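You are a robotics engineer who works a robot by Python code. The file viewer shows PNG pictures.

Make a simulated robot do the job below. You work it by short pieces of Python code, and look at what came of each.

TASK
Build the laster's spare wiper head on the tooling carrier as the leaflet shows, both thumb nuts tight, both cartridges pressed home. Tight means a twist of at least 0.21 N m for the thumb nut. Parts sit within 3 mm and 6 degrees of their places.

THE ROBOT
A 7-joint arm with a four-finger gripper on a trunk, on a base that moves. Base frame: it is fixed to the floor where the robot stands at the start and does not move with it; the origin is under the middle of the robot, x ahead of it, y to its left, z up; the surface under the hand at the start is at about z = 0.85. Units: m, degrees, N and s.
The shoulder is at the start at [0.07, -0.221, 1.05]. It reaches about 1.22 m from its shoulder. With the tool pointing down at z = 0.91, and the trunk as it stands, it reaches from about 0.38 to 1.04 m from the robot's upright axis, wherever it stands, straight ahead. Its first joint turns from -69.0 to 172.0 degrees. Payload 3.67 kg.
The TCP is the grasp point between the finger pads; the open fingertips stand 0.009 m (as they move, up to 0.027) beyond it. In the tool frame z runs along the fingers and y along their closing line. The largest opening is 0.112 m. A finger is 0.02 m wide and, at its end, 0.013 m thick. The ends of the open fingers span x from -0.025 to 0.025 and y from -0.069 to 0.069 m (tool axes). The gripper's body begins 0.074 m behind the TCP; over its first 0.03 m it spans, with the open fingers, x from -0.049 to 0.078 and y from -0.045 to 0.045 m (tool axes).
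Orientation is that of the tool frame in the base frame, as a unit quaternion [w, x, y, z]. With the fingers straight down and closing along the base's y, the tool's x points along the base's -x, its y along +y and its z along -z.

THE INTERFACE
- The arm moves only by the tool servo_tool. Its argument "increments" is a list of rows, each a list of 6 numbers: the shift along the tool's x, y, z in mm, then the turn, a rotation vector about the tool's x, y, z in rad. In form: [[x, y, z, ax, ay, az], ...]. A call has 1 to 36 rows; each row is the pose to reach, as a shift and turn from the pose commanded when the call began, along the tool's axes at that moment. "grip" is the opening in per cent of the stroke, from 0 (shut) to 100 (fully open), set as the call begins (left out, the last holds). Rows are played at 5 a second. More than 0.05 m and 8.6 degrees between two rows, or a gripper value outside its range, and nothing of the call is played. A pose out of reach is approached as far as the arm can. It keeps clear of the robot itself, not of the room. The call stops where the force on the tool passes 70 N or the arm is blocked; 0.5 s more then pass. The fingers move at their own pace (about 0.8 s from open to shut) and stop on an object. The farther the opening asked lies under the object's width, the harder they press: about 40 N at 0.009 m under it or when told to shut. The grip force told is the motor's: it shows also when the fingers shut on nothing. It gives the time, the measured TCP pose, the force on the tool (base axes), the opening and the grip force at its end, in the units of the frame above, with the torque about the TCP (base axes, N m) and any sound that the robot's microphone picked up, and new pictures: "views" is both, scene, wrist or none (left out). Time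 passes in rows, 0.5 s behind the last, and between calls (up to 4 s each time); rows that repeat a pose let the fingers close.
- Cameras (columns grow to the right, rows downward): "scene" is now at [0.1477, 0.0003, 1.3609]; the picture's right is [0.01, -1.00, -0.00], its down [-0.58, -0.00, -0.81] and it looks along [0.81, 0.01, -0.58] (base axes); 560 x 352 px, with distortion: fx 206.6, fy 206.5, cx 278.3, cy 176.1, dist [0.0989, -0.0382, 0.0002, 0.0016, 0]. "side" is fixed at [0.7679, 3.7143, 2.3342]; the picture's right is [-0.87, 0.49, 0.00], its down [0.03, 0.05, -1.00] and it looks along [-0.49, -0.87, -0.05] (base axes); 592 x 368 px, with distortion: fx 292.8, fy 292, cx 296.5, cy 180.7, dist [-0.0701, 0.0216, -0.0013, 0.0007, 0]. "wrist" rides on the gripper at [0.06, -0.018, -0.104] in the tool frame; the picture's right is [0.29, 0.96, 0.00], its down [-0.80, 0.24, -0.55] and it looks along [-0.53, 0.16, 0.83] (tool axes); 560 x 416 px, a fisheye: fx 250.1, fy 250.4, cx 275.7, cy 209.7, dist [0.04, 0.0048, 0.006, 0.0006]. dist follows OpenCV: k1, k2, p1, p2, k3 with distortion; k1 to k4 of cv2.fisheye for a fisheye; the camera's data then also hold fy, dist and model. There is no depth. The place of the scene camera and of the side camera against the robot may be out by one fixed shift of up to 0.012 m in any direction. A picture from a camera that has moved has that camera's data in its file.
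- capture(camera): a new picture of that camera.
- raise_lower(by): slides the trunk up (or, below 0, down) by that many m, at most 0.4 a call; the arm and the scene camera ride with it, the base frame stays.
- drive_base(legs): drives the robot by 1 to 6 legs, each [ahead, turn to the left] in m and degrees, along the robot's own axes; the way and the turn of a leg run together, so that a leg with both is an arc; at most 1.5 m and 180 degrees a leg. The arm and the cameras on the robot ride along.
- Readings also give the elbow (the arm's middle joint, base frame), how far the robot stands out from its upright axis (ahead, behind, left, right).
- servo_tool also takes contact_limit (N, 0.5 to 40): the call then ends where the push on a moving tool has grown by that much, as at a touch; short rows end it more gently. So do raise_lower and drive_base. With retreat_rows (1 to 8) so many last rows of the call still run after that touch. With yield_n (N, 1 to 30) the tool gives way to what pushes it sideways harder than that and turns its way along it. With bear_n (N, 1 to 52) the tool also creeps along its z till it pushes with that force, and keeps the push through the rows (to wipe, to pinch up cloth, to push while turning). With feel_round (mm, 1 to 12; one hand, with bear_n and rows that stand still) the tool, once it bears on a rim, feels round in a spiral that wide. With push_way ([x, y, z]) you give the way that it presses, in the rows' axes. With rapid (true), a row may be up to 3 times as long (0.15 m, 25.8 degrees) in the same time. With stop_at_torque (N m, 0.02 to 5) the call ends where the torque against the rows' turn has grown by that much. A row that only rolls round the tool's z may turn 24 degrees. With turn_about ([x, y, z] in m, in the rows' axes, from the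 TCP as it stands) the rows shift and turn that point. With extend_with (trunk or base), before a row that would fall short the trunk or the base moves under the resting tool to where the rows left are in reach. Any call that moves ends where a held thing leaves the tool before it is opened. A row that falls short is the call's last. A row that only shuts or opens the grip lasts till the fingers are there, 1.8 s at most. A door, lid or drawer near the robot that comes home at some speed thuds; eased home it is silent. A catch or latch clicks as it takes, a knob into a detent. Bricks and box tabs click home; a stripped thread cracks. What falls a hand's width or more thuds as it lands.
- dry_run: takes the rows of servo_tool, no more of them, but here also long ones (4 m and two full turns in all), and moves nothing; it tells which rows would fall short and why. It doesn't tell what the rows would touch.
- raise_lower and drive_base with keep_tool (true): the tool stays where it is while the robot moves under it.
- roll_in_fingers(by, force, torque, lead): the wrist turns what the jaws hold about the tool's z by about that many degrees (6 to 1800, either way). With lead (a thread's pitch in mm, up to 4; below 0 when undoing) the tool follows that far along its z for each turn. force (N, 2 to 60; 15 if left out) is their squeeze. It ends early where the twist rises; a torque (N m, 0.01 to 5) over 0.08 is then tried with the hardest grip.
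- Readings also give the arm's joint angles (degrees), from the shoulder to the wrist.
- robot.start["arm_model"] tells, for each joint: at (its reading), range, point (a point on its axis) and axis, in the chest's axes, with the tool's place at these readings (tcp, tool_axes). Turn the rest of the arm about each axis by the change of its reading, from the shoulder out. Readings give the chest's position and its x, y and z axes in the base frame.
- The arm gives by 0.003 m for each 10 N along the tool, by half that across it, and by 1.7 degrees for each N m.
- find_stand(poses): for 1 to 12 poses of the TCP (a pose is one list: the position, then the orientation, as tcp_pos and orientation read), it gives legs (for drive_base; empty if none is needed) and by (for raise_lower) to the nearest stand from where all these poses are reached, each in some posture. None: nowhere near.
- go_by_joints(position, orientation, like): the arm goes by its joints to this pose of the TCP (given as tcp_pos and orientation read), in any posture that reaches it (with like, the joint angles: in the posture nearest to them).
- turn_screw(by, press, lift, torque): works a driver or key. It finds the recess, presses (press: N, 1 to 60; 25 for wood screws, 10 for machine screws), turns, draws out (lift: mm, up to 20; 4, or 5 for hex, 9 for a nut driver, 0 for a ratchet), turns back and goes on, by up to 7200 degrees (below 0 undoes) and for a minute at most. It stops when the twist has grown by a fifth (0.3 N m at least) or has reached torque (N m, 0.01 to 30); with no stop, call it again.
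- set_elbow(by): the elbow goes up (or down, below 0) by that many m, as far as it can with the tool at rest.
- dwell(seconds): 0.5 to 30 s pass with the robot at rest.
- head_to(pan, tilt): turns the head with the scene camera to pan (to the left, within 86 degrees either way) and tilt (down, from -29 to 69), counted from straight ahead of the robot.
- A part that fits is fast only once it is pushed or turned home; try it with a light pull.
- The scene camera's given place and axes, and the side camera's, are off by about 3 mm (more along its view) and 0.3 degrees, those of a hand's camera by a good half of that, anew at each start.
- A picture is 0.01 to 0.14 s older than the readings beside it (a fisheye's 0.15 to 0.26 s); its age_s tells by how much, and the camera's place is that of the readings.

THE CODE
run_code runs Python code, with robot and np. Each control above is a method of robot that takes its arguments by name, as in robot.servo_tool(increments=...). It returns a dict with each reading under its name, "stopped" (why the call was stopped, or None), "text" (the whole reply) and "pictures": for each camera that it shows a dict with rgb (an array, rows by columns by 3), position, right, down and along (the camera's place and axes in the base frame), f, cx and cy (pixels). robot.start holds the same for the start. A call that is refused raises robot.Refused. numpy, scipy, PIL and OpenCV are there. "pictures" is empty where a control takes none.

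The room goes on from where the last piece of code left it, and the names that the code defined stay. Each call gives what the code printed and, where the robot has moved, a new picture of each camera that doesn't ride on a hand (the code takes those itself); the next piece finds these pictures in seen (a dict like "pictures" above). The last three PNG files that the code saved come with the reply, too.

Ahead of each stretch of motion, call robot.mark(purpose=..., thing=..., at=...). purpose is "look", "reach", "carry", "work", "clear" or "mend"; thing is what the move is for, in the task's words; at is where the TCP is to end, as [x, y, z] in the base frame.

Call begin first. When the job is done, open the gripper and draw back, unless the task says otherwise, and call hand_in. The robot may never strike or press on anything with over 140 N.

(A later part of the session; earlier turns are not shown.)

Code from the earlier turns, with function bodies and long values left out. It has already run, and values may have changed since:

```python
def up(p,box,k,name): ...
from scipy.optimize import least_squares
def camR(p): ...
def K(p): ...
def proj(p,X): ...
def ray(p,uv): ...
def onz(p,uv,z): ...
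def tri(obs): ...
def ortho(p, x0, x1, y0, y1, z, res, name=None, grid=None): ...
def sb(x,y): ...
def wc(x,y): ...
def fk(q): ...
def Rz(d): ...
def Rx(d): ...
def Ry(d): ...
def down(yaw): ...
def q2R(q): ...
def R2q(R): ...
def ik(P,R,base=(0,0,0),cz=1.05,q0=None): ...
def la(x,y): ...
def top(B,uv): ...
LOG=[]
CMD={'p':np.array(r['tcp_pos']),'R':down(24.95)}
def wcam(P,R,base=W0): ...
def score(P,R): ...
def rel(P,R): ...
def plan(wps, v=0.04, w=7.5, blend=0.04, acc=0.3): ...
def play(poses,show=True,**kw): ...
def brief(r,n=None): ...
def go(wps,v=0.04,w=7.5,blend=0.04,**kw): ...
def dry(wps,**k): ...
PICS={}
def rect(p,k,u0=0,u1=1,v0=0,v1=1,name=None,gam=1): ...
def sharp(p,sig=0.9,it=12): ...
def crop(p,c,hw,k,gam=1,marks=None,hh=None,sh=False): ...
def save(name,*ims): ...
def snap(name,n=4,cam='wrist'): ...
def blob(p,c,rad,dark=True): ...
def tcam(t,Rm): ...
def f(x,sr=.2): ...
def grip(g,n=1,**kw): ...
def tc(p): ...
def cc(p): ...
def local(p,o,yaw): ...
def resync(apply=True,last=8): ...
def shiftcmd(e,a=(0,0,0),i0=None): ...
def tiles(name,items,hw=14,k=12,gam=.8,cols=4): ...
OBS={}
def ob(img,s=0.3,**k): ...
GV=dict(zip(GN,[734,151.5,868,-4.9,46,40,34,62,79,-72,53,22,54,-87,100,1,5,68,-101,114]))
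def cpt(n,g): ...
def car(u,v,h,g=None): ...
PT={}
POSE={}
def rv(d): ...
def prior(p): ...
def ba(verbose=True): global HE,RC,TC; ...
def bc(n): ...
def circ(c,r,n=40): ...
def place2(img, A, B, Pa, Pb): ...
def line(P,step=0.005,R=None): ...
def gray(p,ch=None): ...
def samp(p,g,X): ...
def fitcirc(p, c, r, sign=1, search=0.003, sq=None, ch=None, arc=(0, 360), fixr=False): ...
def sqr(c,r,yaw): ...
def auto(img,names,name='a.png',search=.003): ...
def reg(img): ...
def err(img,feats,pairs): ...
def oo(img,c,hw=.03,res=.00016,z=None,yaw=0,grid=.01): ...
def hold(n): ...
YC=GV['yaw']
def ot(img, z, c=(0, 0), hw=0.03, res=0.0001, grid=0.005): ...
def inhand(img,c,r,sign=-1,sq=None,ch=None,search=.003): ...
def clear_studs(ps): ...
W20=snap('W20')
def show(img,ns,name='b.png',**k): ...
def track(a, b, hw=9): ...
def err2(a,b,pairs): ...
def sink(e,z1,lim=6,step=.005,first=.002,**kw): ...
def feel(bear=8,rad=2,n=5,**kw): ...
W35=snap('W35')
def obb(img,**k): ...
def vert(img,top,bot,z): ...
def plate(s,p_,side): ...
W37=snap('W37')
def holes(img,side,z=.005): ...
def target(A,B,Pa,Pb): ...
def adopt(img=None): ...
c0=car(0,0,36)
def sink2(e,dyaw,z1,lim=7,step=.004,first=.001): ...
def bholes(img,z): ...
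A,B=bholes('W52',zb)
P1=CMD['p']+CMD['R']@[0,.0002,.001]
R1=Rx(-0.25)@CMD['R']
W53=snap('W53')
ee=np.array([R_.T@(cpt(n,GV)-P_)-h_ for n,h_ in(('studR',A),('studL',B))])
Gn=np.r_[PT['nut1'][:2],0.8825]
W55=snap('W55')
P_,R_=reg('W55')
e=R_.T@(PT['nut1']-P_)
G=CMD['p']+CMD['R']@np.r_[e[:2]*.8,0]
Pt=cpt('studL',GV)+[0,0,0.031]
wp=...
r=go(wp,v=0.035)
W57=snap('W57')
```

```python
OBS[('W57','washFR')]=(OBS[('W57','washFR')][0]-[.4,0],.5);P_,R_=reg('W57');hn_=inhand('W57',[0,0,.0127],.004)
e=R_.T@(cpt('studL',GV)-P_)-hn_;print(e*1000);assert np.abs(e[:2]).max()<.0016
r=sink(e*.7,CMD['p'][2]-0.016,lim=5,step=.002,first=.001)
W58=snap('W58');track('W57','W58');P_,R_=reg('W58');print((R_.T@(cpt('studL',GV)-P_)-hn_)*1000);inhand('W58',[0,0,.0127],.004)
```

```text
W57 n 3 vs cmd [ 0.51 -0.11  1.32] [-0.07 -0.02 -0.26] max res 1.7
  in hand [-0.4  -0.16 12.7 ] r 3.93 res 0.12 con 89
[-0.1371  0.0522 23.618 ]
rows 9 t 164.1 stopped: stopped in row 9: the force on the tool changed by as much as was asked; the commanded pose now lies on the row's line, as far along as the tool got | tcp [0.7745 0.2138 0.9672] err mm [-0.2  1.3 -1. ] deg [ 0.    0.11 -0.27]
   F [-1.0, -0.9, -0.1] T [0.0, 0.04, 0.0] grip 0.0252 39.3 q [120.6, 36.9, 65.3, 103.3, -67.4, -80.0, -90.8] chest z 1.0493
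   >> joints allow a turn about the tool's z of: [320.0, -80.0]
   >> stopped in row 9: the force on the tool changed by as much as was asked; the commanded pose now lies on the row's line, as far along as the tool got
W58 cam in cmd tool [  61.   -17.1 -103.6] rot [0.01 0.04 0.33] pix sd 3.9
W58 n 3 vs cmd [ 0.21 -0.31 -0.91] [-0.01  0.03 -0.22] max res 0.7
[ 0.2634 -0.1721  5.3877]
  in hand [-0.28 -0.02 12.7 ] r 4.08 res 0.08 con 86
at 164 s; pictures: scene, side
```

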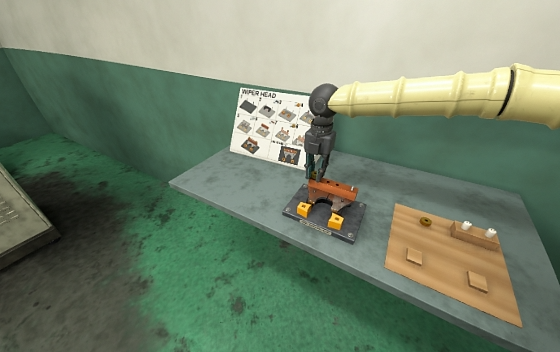

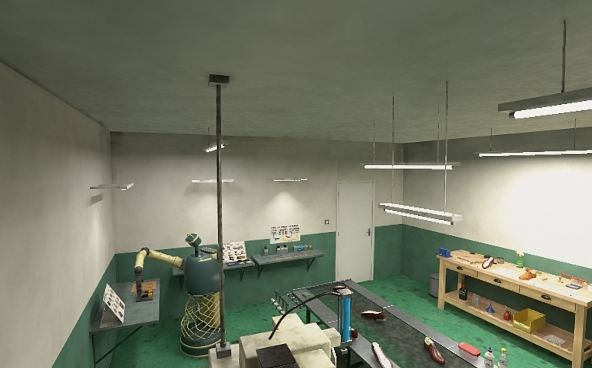

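```python
S58=snap('S58',4,'scene');save('a.png',crop(S58,(315,172),22,18,.7),crop(W58,(280,175),50,8,.7))
save('b.png',crop(W37,(28,100),28,12,.6),crop(W20,(22,279),18,18,.6))
print(r['text'])
```

```text
crop origin 293 150 k 18
crop origin 230 125 k 8
crop origin 0 72 k 12
crop origin 4 261 k 18
time: 164.1
tcp_pos: [0.7745, 0.2138, 0.9672]
orientation: [0.0, 0.999, -0.046, -0.001]
ft_force: [-1.0, -0.9, -0.1]
torque: [0.0, 0.04, 0.0]
grip_width: 0.0252
grip_force: 39.3
joint angles: [120.6, 36.9, 65.3, 103.3, -67.4, -80.0, -90.8]
elbow: [0.6907, -0.2585, 1.256]
joints allow a turn about the tool's z of: [320.0, -80.0]
trunk travel left (down, up): [-0.498, 0.342]
robot x, y, heading: [0.0641, 0.0162, 24.4]
stands out: [0.81, 0.28, 0.3, 0.6]
chest position: [0.0677, 0.015, 1.0493]
chest axes: [[0.9076, 0.4197, -0.0001], [-0.4197, 0.9076, 0.0003], [0.0002, -0.0003, 1.0]]
head pan, tilt: [0.4, 35.6]
stopped in row 9: the force on the tool changed by as much as was asked; the commanded pose now lies on the row's line, as far along as the tool got
at 164 s; pictures: a.png, b.png
```

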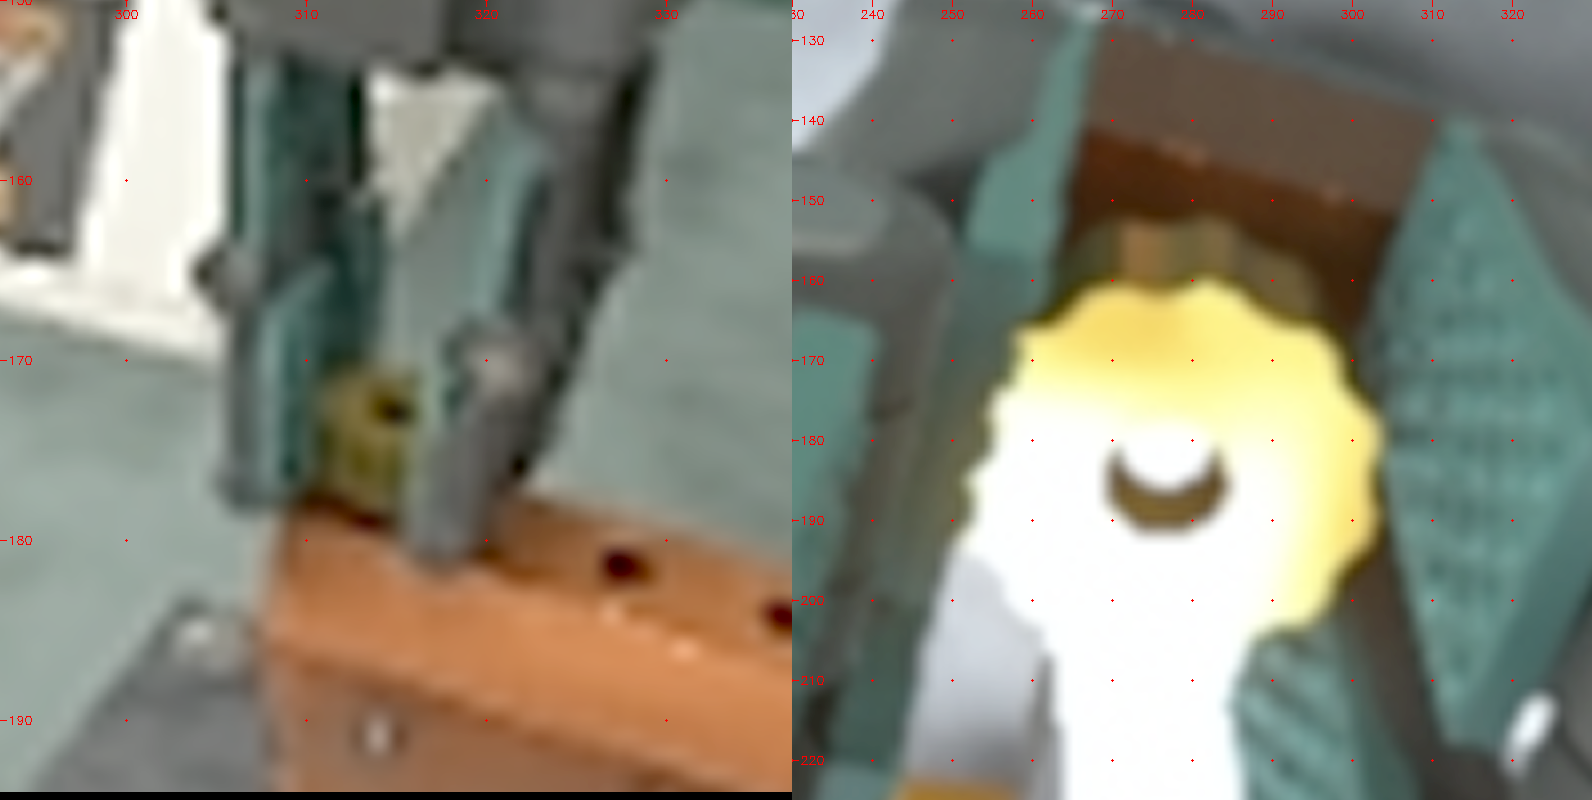

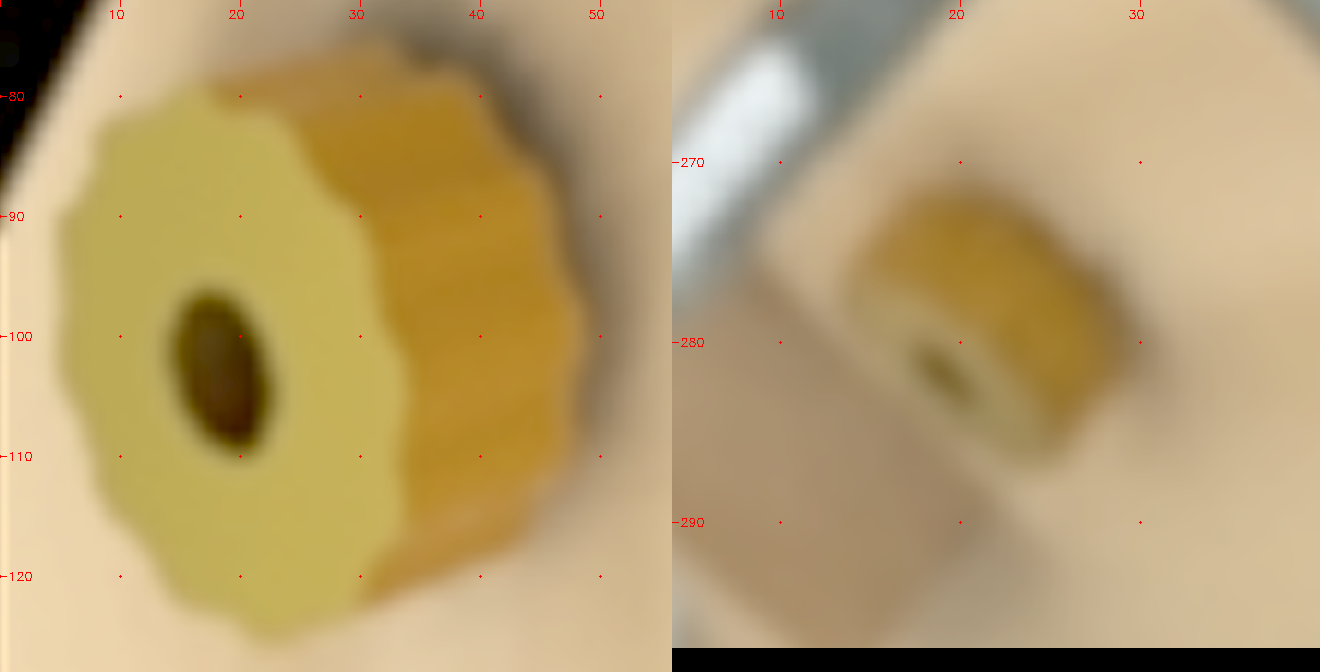

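```python
robot.mark(purpose='work',thing='first thumb nut',at=list(CMD['p']-[0,0,.003]))
def after(r,n=None):
    r['_cut']=True;LOG.append((None,None,r));adopt();brief(r,n)
    print('   yaw',round(float(np.degrees(np.arctan2(-CMD['R'][1,0],-CMD['R'][0,0]))),1),'tool z',CMD['R'][:,2])
ang=np.r_[8,np.arange(26,291,22),300]
r=robot.servo_tool(increments=[[0,0,0,0,0,float(np.radians(a))] for a in ang],bear_n=4,stop_at_torque=0.18);after(r,len(ang))
W59=snap('W59');adopt('W59');up(W59,None,2,'a.png');inhand('W59',[0,0,.0127],.004)
```

```text
rows 15 t 168.6 stopped: None | tcp [0.776  0.2129 0.9657] err mm [0. 0. 0.] deg [-0.  0. -0.]
   F [-3.0, -4.2, 2.9] T [-0.06, 0.0, 0.04] grip 0.0252 40.2 q [151.4, -7.6, 5.2, 103.3, 5.8, -47.5, 153.8] chest z 1.0492
   >> joints allow a turn about the tool's z of: [20.0, -360.0]
   yaw -124.7 tool z [-0.0001  0.0045 -1.    ]
W59 cam in cmd tool [  58.7  -18.9 -104.1] rot [-0.11  0.06  0.08] pix sd 2.46
  in hand [-0.31 -0.   12.7 ] r 4.14 res 0.08 con 22
at 169 s; pictures: scene, side, a.png
```

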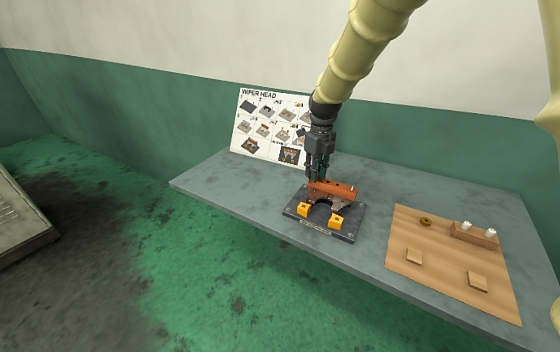

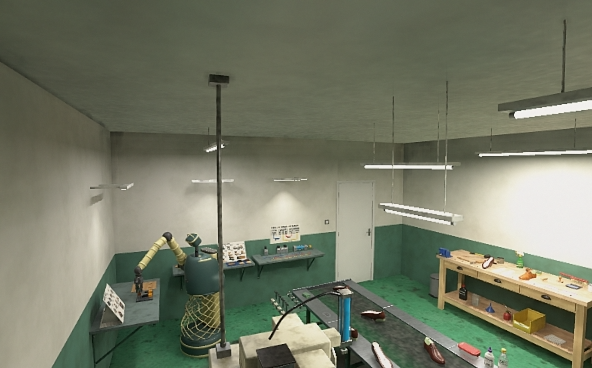

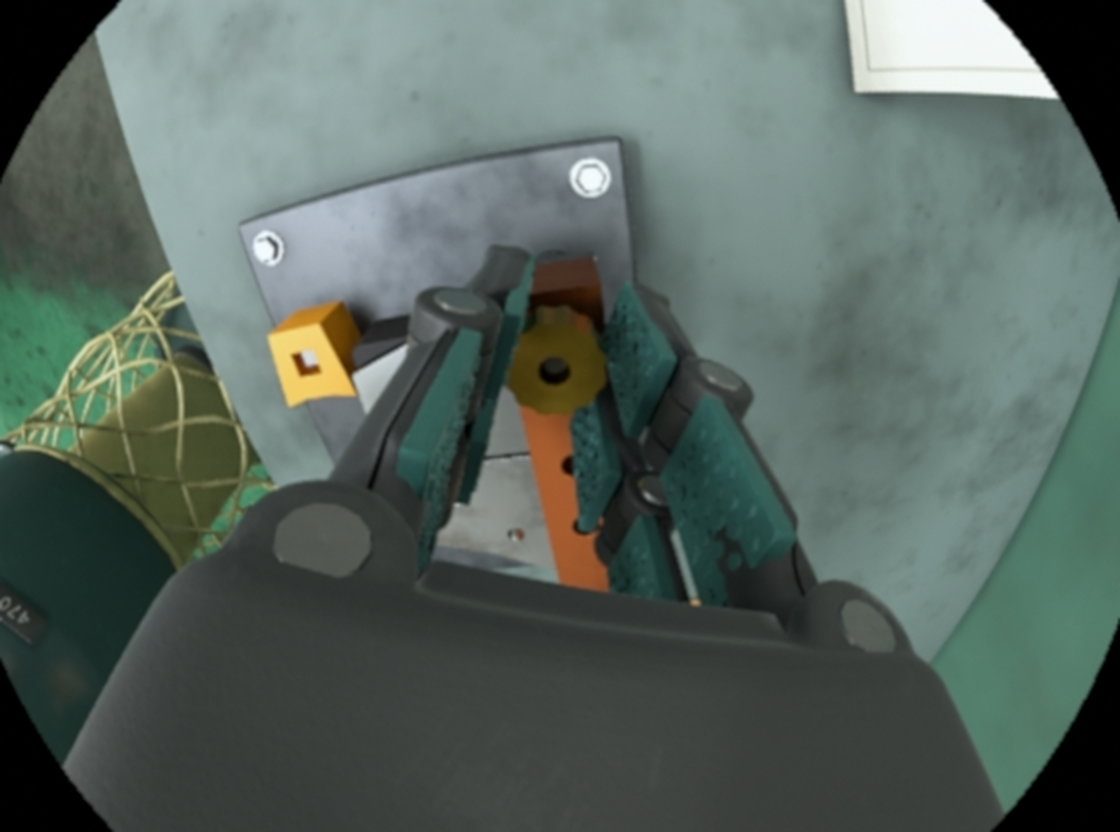

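```python
auto('W59',['washFL','washNL'],None);P_,R_=reg('W59');print((R_.T@(cpt('studL',GV)-P_)-hn_)*1000)
r=robot.roll_in_fingers(by=1200,force=15,torque=0.32,lead=1.25);after(r)
W60=snap('W60');adopt('W60');up(W60,None,2,'a.png')
```

```text
washFL [ 2.89 -1.81] r 7.73 res 0.07 con 60 
  washNL [0.18 5.26] r 7.73 res 1.05 con 20 LEFT OUT
W59 n 1 vs cmd [-2.61  1.56 -0.16] [0.04 0.06 0.03] max res 0.9
[0.3386 2.6489 3.652 ]
rows None t 220.7 stopped: the twist at the wrist rose to the torque asked for | tcp [0.7766 0.2128 0.9636] err mm [0. 0. 0.] deg [-0. -0. -0.]
   F [0.3, 0.8, 0.8] T [0.01, -0.01, -0.01] grip 0.0379 0.1 q [139.2, 23.3, 36.9, 103.1, -46.4, -61.1, 1.6] chest z 1.0489
   >> mean force: [-0.15, 0.29, 0.08]
   >> fingers rolled: 761.0
   >> strokes: 8
   >> stopped: the twist at the wrist rose to the torque asked for
   yaw 69.1 tool z [-0.0055 -0.0062 -1.    ]
W60 cam in cmd tool [  62.7  -17.2 -102.8] rot [-0.07  0.1  -0.01] pix sd 4.36
at 221 s; pictures: scene, side, a.png
```

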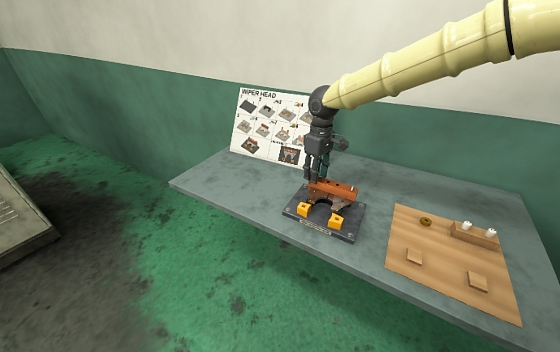

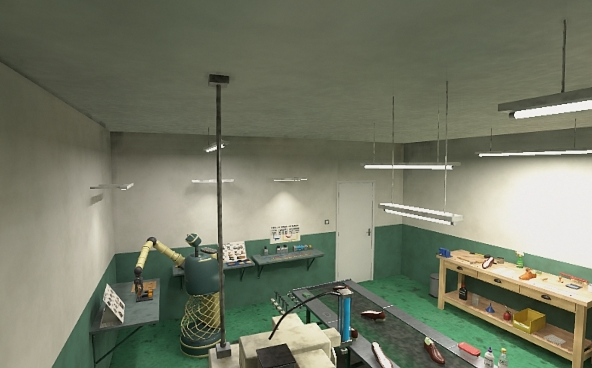

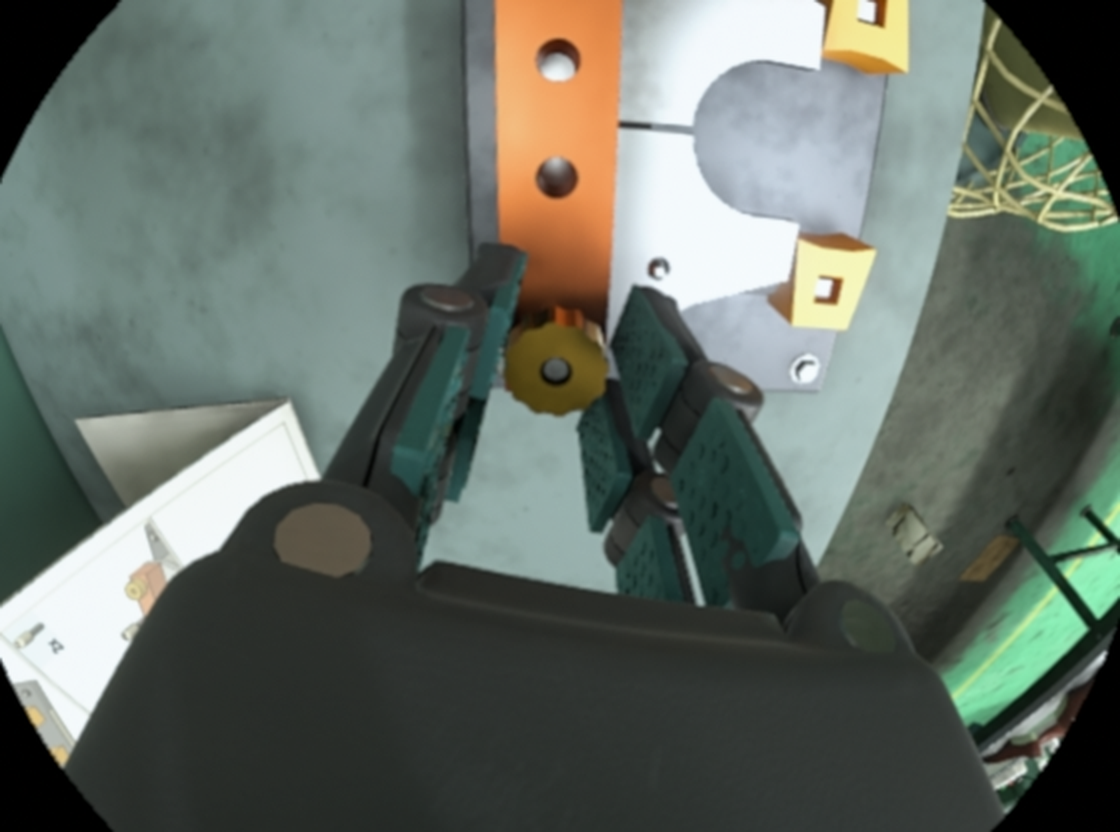

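```python
for k in [k for k in OBS if k[0]=='W59']: OBS.pop(k)
W60=snap('W60');auto('W60',['washNL','pegL'],None);P_,R_=reg('W60')
def nutheight(img,n):
    p=bc(img);c,r_,res,con=fitcirc(p,cpt(n,GV)+[0,0,.002],.004,-1,.002,ch=[1,1,-2]);uv=proj(p,c)
    s=least_squares(lambda h:proj(p,cpt(n,GV)+[0,0,h[0]])-uv,[0.002]);print('nut top over stud top mm',s.x*1000,'resid',s.fun,'r',r_)
nutheight('W60','studL')
BORE={}
for v in(-15,15):
    c,r_,res,con=fitcirc(bc('W60'),car(33.9,v,66),.005,-1,ch=[1,0,-1]);print(Rz(-YC)@(c-car(0,0,0))*1000,r_,res);BORE[v]=c
save('a.png',ortho(local(bc('W60'),c0,YC),-.1,.07,-.04,.1,c0[2]+.03,.00016,None,.01))
save('b.png',crop(W60,(280,180),40,12,.7))
save('c.png',oo('W55',PT['nut2'],hw=.02,res=.0001,yaw=85,grid=.005))
```

```text
W60 cam in cmd tool [  61.5  -17.8 -103.5] rot [-0.05  0.1   0.02] pix sd 6.14
  washNL [-0.29 -0.67] r 7.91 res 0.08 con 34 
  pegL [-0.39 -0.67] r 3.65 res 0.04 con 80 
W60 n 2 vs cmd [0.3  0.53 0.02] [ 0.02 -0.01 -0.02] max res 0.3
nut top over stud top mm [1.7372] resid [ 1.1126 -0.032 ] r 0.0040428698785257445
[ 34.95   -15.5006  66.    ] 0.005260079271765025 0.09105165014215613
[34.8806 14.3285 66.    ] 0.005186291622217012 0.0637156585900926
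crop origin 240 140 k 12
at 221 s; pictures: a.png, b.png, c.png
```

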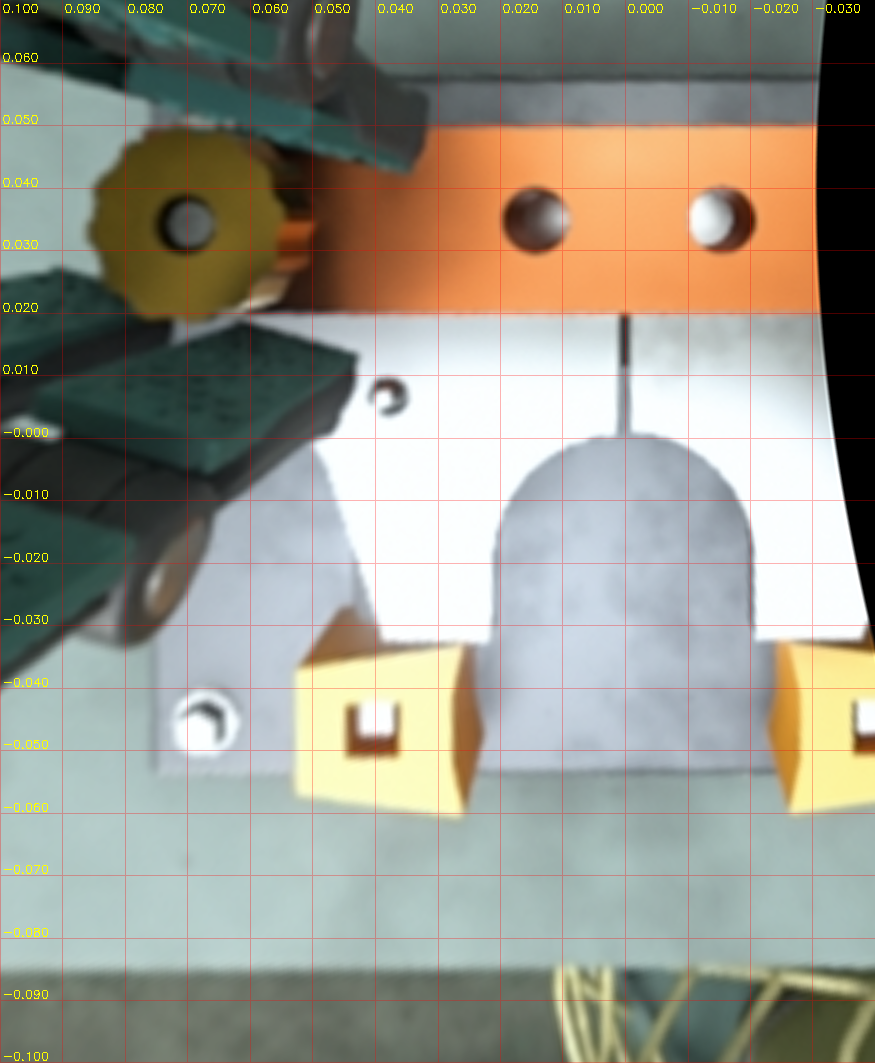

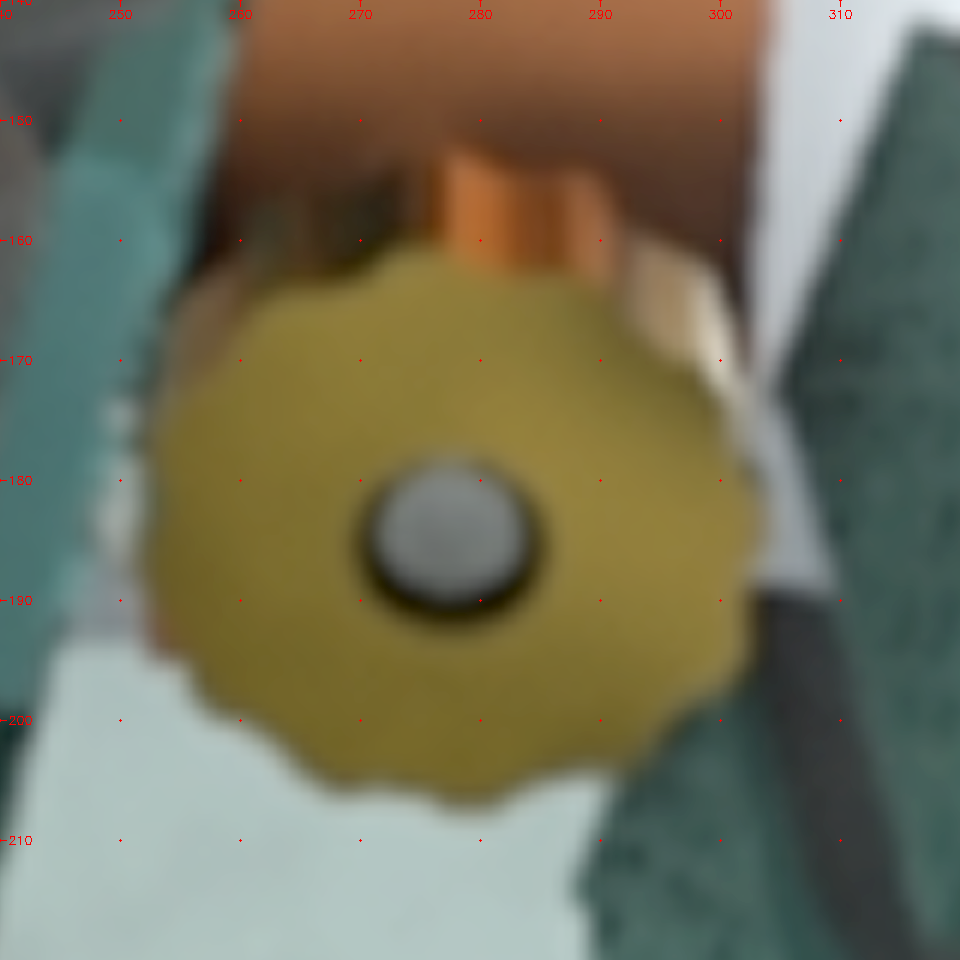

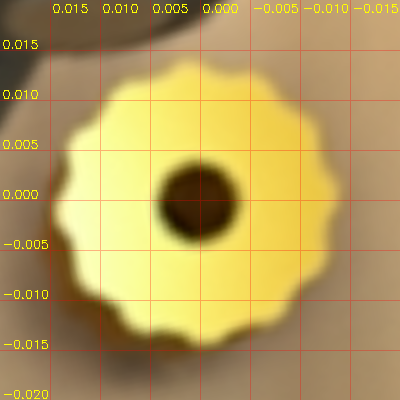

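```python
Gn=np.r_[PT['nut2'][:2],0.8818]
robot.mark(purpose='reach',thing='second thumb nut',at=list(Gn))
wp=[(np.r_[CMD['p'][:2],1.015],CMD['R'],0.02,0.03),([0.795,-0.04,1.0],down(88),0.06),(Gn+[0,0,0.06],down(88),0.025),(Gn+[0,0,0.03],down(88))]
r=go(wp,grip=42)
W61=snap('W61');W61=snap('W61');up(W61,None,2,'a.png');auto('W61',['nut2'],None);P_,R_=reg('W61');e=R_.T@(PT['nut2']-P_);print(e)
```

```text
rows 15 t 224.2 stopped: None | tcp [ 0.7965 -0.1281  0.9126] err mm [-1.1  1.5  0.8] deg [-0.25 -0.24  0.06]
   F [0.8, 0.6, 0.0] T [-0.02, 0.02, -0.05] grip 0.0468 0.0 q [157.0, 59.8, 17.2, 117.8, -68.8, -70.3, -28.6] chest z 1.0491
   >> joints allow a turn about the tool's z of: [290.0, -140.0]
W61 cam in cmd tool [  59.   -17.7 -105.1] rot [ 0.12  0.37 -0.2 ] pix sd 6.09
W61 cam in cmd tool [  59.   -17.7 -105.1] rot [ 0.12  0.37 -0.2 ] pix sd 7.19
  nut2 [ 0.23 -0.44] r 3.93 res 0.11 con 59 
W61 n 1 vs cmd [-0.73  1.09  0.6 ] [-0.17 -0.12  0.1 ] max res 0.3
[ 0.0009 -0.0007  0.0436]
at 224 s; pictures: scene, side, a.png
```

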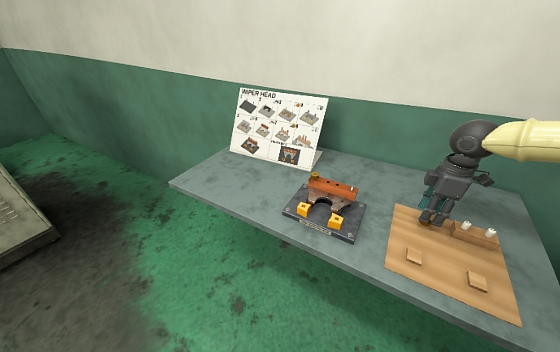

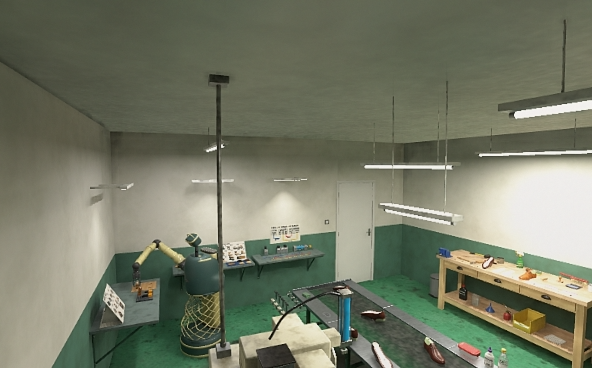

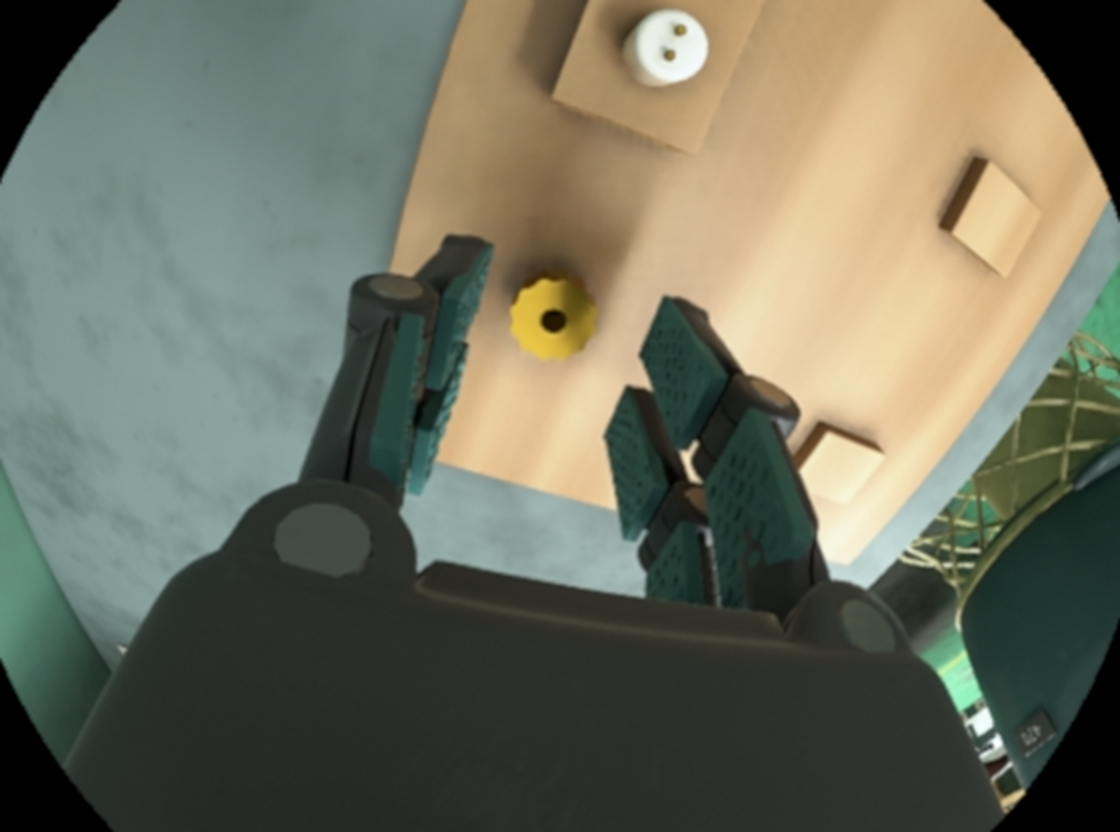

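```python
shiftcmd(np.array([-.0003,.0005,.0003]),np.radians([-.15,-.15,0]))
G=CMD['p']+CMD['R']@np.r_[e[:2]*.7,0];G[2]=0.8815
r=go([(G,down(88))],v=0.02)
r=grip(0);assert .022<r['grip_width']<.03
snap('W62',2);hn_=inhand('W62',[0,0,.013],.004)
Pt=cpt('studR',GV)+[0,0,0.029]
robot.mark(purpose='carry',thing='second thumb nut',at=list(Pt-[0,0,.01]))
wp=[(np.r_[CMD['p'][:2],0.975],CMD['R'],0.05,0.03),(Pt+[0,0,0.035],down(100),0.025),(Pt+[0,0,0.004],down(100),None,0.02)]
r=go(wp,v=0.035)
W63=snap('W63');hn_=inhand('W63',[0,0,.013],.004)
auto('W63',['washNR','washFR','pegR'],'c.png',search=.0025);P_,R_=reg('W63')
e=R_.T@(cpt('studR',GV)-P_)-hn_;print(e*1000);up(W63,None,2,'a.png')
```

```text
rows 5 t 225.6 stopped: None | tcp [ 0.7982 -0.1282  0.8825] err mm [0.4 1.5 1. ] deg [-0.24 -0.08  0.22]
   F [0.0, -0.1, -1.1] T [0.02, 0.03, 0.05] grip 0.0468 0.0 q [154.5, 60.1, 16.5, 118.3, -71.0, -67.7, -27.8] chest z 1.0486
   >> joints allow a turn about the tool's z of: [300.0, -140.0]
rows 1 t 226.3 stopped: None | tcp [ 0.7985 -0.1281  0.8828] err mm [0.7 1.6 1.3] deg [-0.16  0.    0.22]
   F [0.2, -0.1, 1.1] T [-0.01, 0.03, 0.02] grip 0.0257 39.8 q [154.4, 60.1, 16.6, 118.2, -70.8, -67.7, -27.9] chest z 1.0486
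   >> mean force: [-0.08, 0.11, 0.16]
   >> joints allow a turn about the tool's z of: [300.0, -140.0]
W62 cam in cmd tool [  60.   -19.2 -104.6] rot [-0.01  0.2  -0.18] pix sd 3.38
  in hand [ 0.75 -0.18 13.  ] r 4.09 res 0.06 con 39
rows 13 t 229.4 stopped: None | tcp [0.7627 0.0884 0.9844] err mm [-1.7 -0.6  2.2] deg [ 0.01 -0.16 -0.18]
   F [0.5, -0.3, -0.8] T [0.02, 0.01, -0.02] grip 0.0257 40.0 q [145.4, 38.7, 35.9, 113.1, -54.9, -66.6, -28.5] chest z 1.0491
   >> joints allow a turn about the tool's z of: [260.0, -150.0]
W63 cam in cmd tool [  61.4  -15.7 -106.6] rot [-0.01  0.19  0.16] pix sd 4.46
  in hand [ 0.73 -0.21 13.  ] r 3.98 res 0.14 con 51
  washNR [0.61 0.31] r 7.76 res 0.12 con 47 
  washFR [0.   0.19] r 7.72 res 0.05 con 63 
  pegR [ 1.27 -3.4 ] r 1.43 res 0.12 con 10 LEFT OUT
W63 n 2 vs cmd [-1.38 -0.91  1.86] [-0.04 -0.04 -0.08] max res 0.8
[-1.4227 -1.2829 21.8554]
at 229 s; pictures: scene, side, c.png, a.png
```

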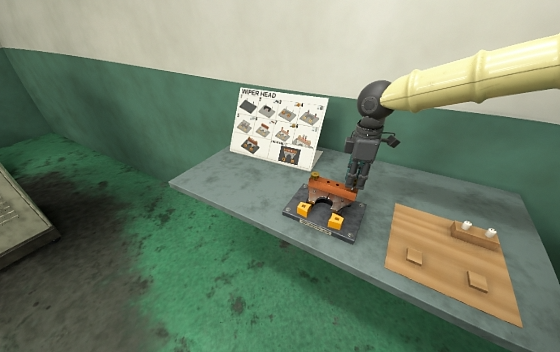

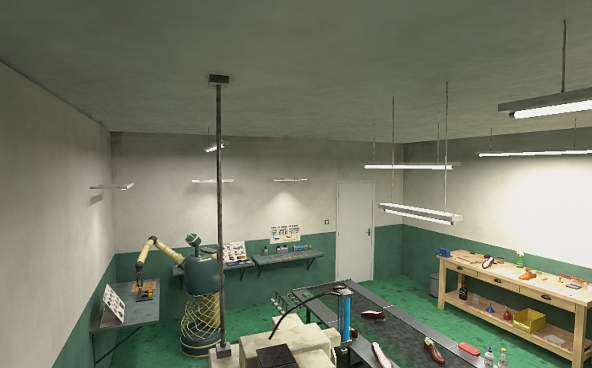

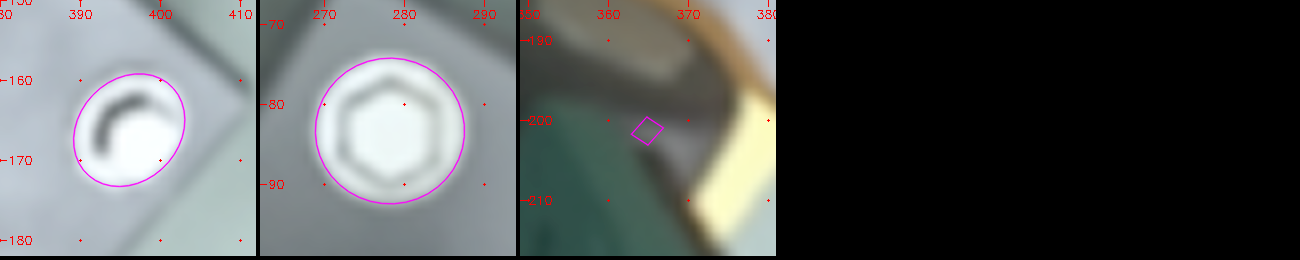

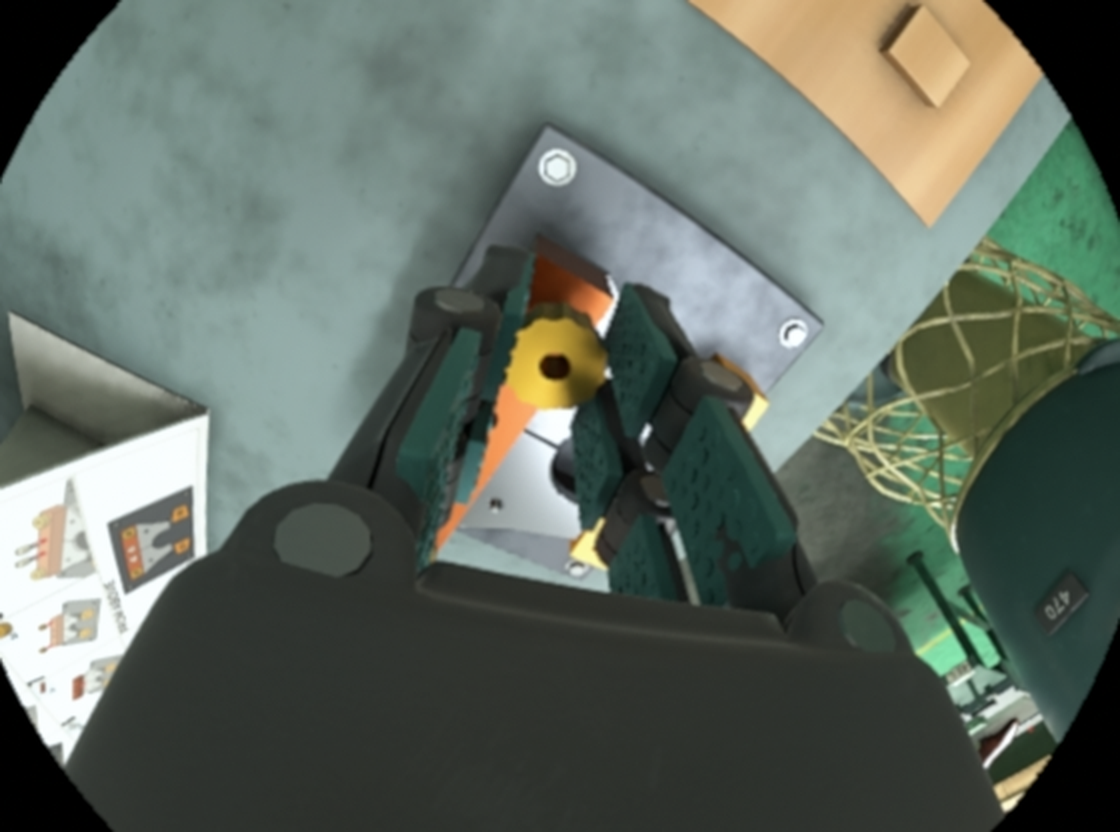

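```python
hn_=inhand('W63',[0,0,.014],.004);e=R_.T@(cpt('studR',GV)-P_)-hn_;print(e*1000)
r=sink(e*.95,0.962,lim=5,step=.003,first=.001)
W64=snap('W64');auto('W64',['washNR','washFR'],None,search=.0025);P_,R_=reg('W64');e=R_.T@(cpt('studR',GV)-P_)-hn_;print(e*1000);inhand('W64',hn_,.004)
save('a.png',crop(W64,(280,175),50,8,.7))
```

```text
in hand [ 0.23 -0.06 14.  ] r 4.02 res 0.14 con 51
[-0.9239 -1.4382 20.8554]
rows 8 t 230.7 stopped: stopped in row 4: the force on the tool changed by as much as was asked; the commanded pose now lies on the row's line, as far along as the tool got | tcp [0.7658 0.0913 0.979 ] err mm [ 0.2  1.2 -0. ] deg [ 0.01 -0.16 -0.18]
   F [0.9, -0.1, 2.1] T [0.0, 0.02, -0.02] grip 0.0257 39.9 q [144.9, 38.3, 35.7, 112.8, -55.0, -66.0, -28.6] chest z 1.049
   >> joints allow a turn about the tool's z of: [260.0, -150.0]
   >> stopped in row 4: the force on the tool changed by as much as was asked; the commanded pose now lies on the row's line, as far along as the tool got
W64 cam in cmd tool [  60.8  -18.1 -104.3] rot [0.06 0.14 0.04] pix sd 3.76
  washNR [-0.37  0.36] r 7.8 res 0.07 con 45 
  washFR [-0.5   0.36] r 7.71 res 0.07 con 58 
W64 n 2 vs cmd [ 0.45 -0.07  0.02] [-0.02 -0.1  -0.05] max res 0.4
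[ 0.4826  1.9054 15.8689]
  in hand [ 0.26 -0.05 14.  ] r 4.03 res 0.15 con 51
crop origin 230 125 k 8
at 231 s; pictures: scene, side, a.png
```

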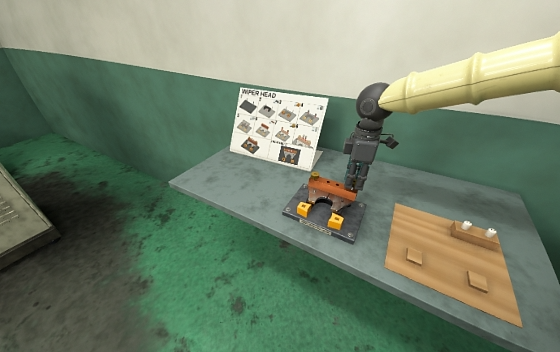

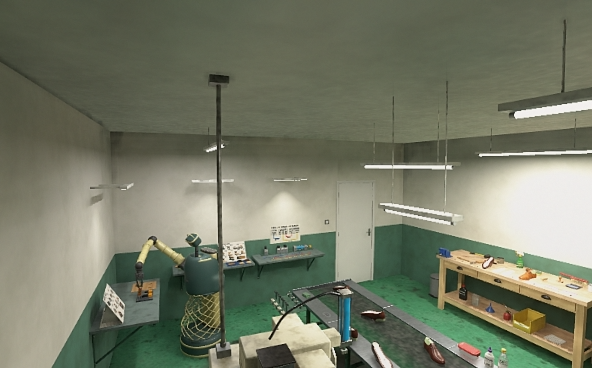

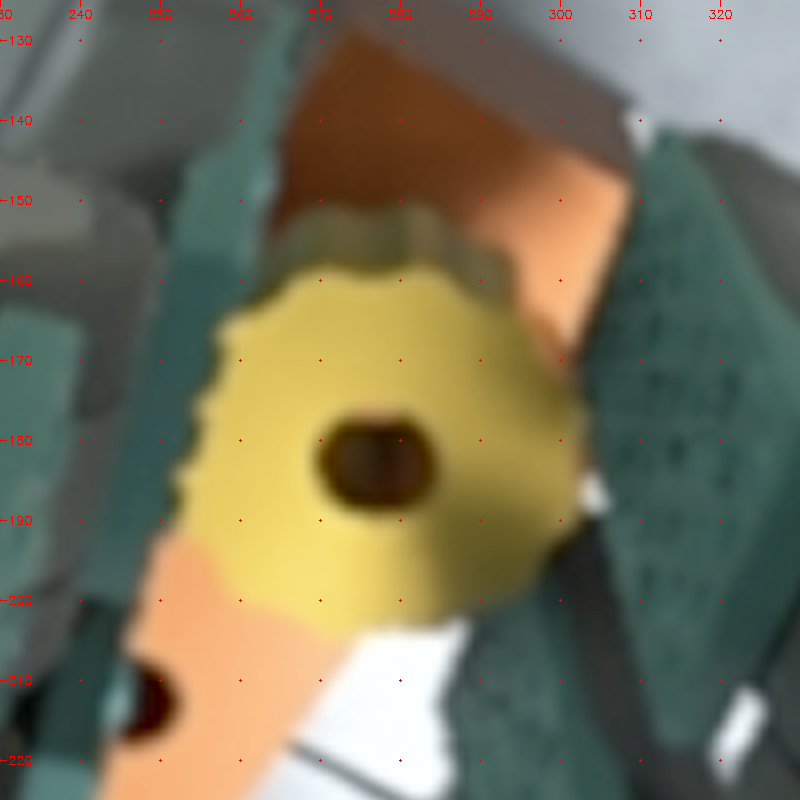

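```python
def corr(img,e,keep=.35):
    # the arm's own error changes from call to call: count on only a part of it
    P_,R_=POSE[img];off=P_-PICS[img]['cmd'][0]
    return np.array(e)+CMD['R'].T@off*(1-keep)
r=sink(corr('W64',e),0.963,lim=5,step=.003,first=-.0007)
W65=snap('W65');auto('W65',['washNR','washFR'],None,search=.0025);P_,R_=reg('W65');e=R_.T@(cpt('studR',GV)-P_)-hn_;print(e*1000);inhand('W65',hn_,.004)
save('a.png',crop(W65,(280,175),50,8,.7))
```

```text
rows 7 t 232.6 stopped: stopped in row 7: the force on the tool changed by as much as was asked; the commanded pose now lies on the row's line, as far along as the tool got | tcp [0.7636 0.0903 0.9688] err mm [-0.5  1.  -0. ] deg [-0.07 -0.09 -0.18]
   F [-1.2, 1.1, 1.0] T [-0.04, 0.04, -0.01] grip 0.0257 40.0 q [144.5, 38.2, 35.1, 113.4, -55.4, -65.0, -28.3] chest z 1.0491
   >> joints allow a turn about the tool's z of: [260.0, -150.0]
   >> stopped in row 7: the force on the tool changed by as much as was asked; the commanded pose now lies on the row's line, as far along as the tool got
W65 cam in cmd tool [  60.   -18.3 -103.5] rot [-0.16  0.16  0.09] pix sd 3.92
  washNR [-0.06  0.57] r 7.75 res 0.08 con 49 
  washFR [-0.25  0.48] r 7.68 res 0.06 con 65 
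W65 n 2 vs cmd [ 0.01 -0.03 -0.21] [-0.07  0.01 -0.05] max res 0.3
[ 0.0136 -0.2016  5.4381]
  in hand [ 0.37 -0.15 14.  ] r 4.09 res 0.08 con 43
crop origin 230 125 k 8
at 233 s; pictures: scene, side, a.png
```

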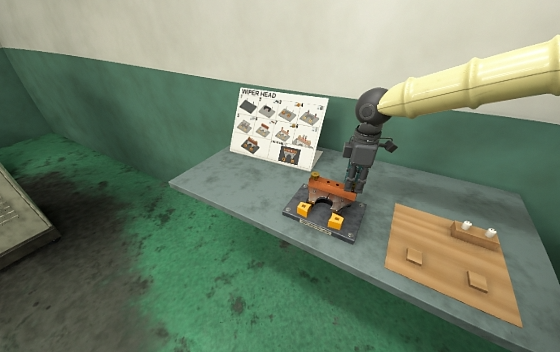

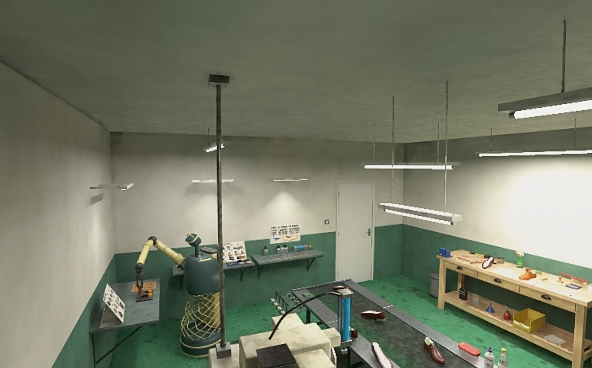

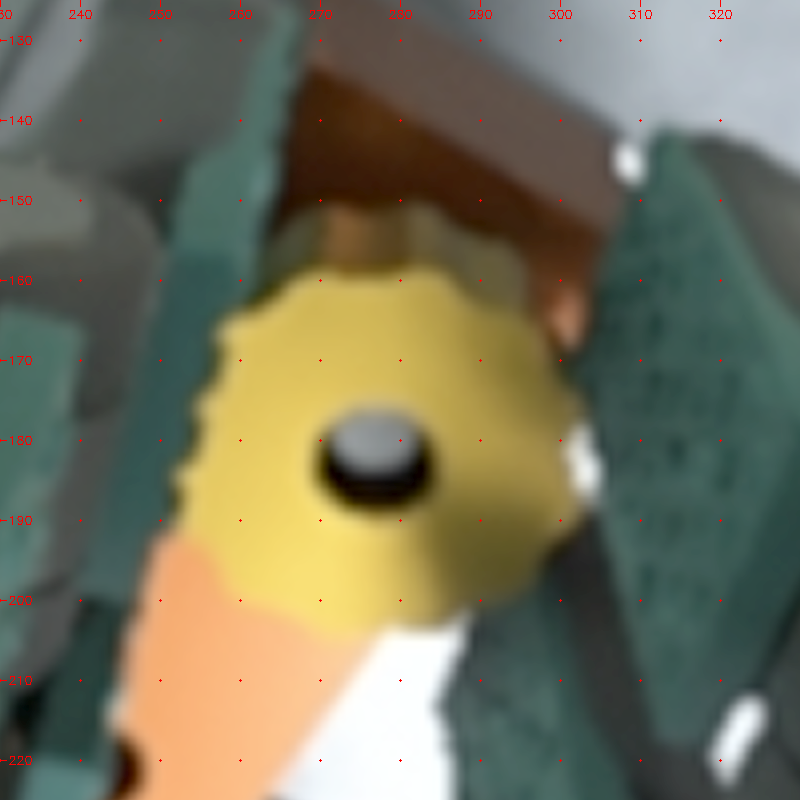

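```python
robot.mark(purpose='work',thing='second thumb nut',at=list(CMD['p']-[0,0,.0035]))
ang=np.r_[8,np.arange(26,203,22),212]
r=robot.servo_tool(increments=[[0,0,0,0,0,float(np.radians(a))] for a in ang],bear_n=4,stop_at_torque=0.18);after(r,len(ang))
assert r['stopped'] is None
r=robot.roll_in_fingers(by=1300,force=15,torque=0.32,lead=1.25);after(r)
W66=snap('W66');adopt('W66');up(W66,None,2,'a.png')
```

```text
rows 11 t 236.0 stopped: None | tcp [0.7639 0.0893 0.9685] err mm [0. 0. 0.] deg [ 0.  0. -0.]
   F [-3.2, -4.1, 2.3] T [-0.03, 0.04, 0.0] grip 0.0257 39.7 q [156.5, -7.5, -5.9, 113.6, 13.4, -44.2, 124.7] chest z 1.0486
   >> joints allow a turn about the tool's z of: [30.0, -360.0]
   yaw -112.0 tool z [ 0.005   0.0034 -1.    ]
rows None t 285.1 stopped: the twist at the wrist rose to the torque asked for | tcp [0.7637 0.0893 0.9663] err mm [0. 0. 0.] deg [-0.  0. -0.]
   F [0.2, 1.1, 0.1] T [0.03, -0.01, 0.01] grip 0.0387 0.0 q [156.6, 5.2, 3.5, 113.6, -8.7, -43.7, 82.8] chest z 1.0482
   >> mean force: [-0.15, 0.16, 0.31]
   >> fingers rolled: 878.0
   >> strokes: 7
   >> stopped: the twist at the wrist rose to the torque asked for
   yaw -50.4 tool z [-0.001   0.0027 -1.    ]
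W66 cam in cmd tool [  58.8  -19.7 -103.3] rot [-0.    0.09  0.13] pix sd 2.93
at 285 s; pictures: scene, side, a.png
```

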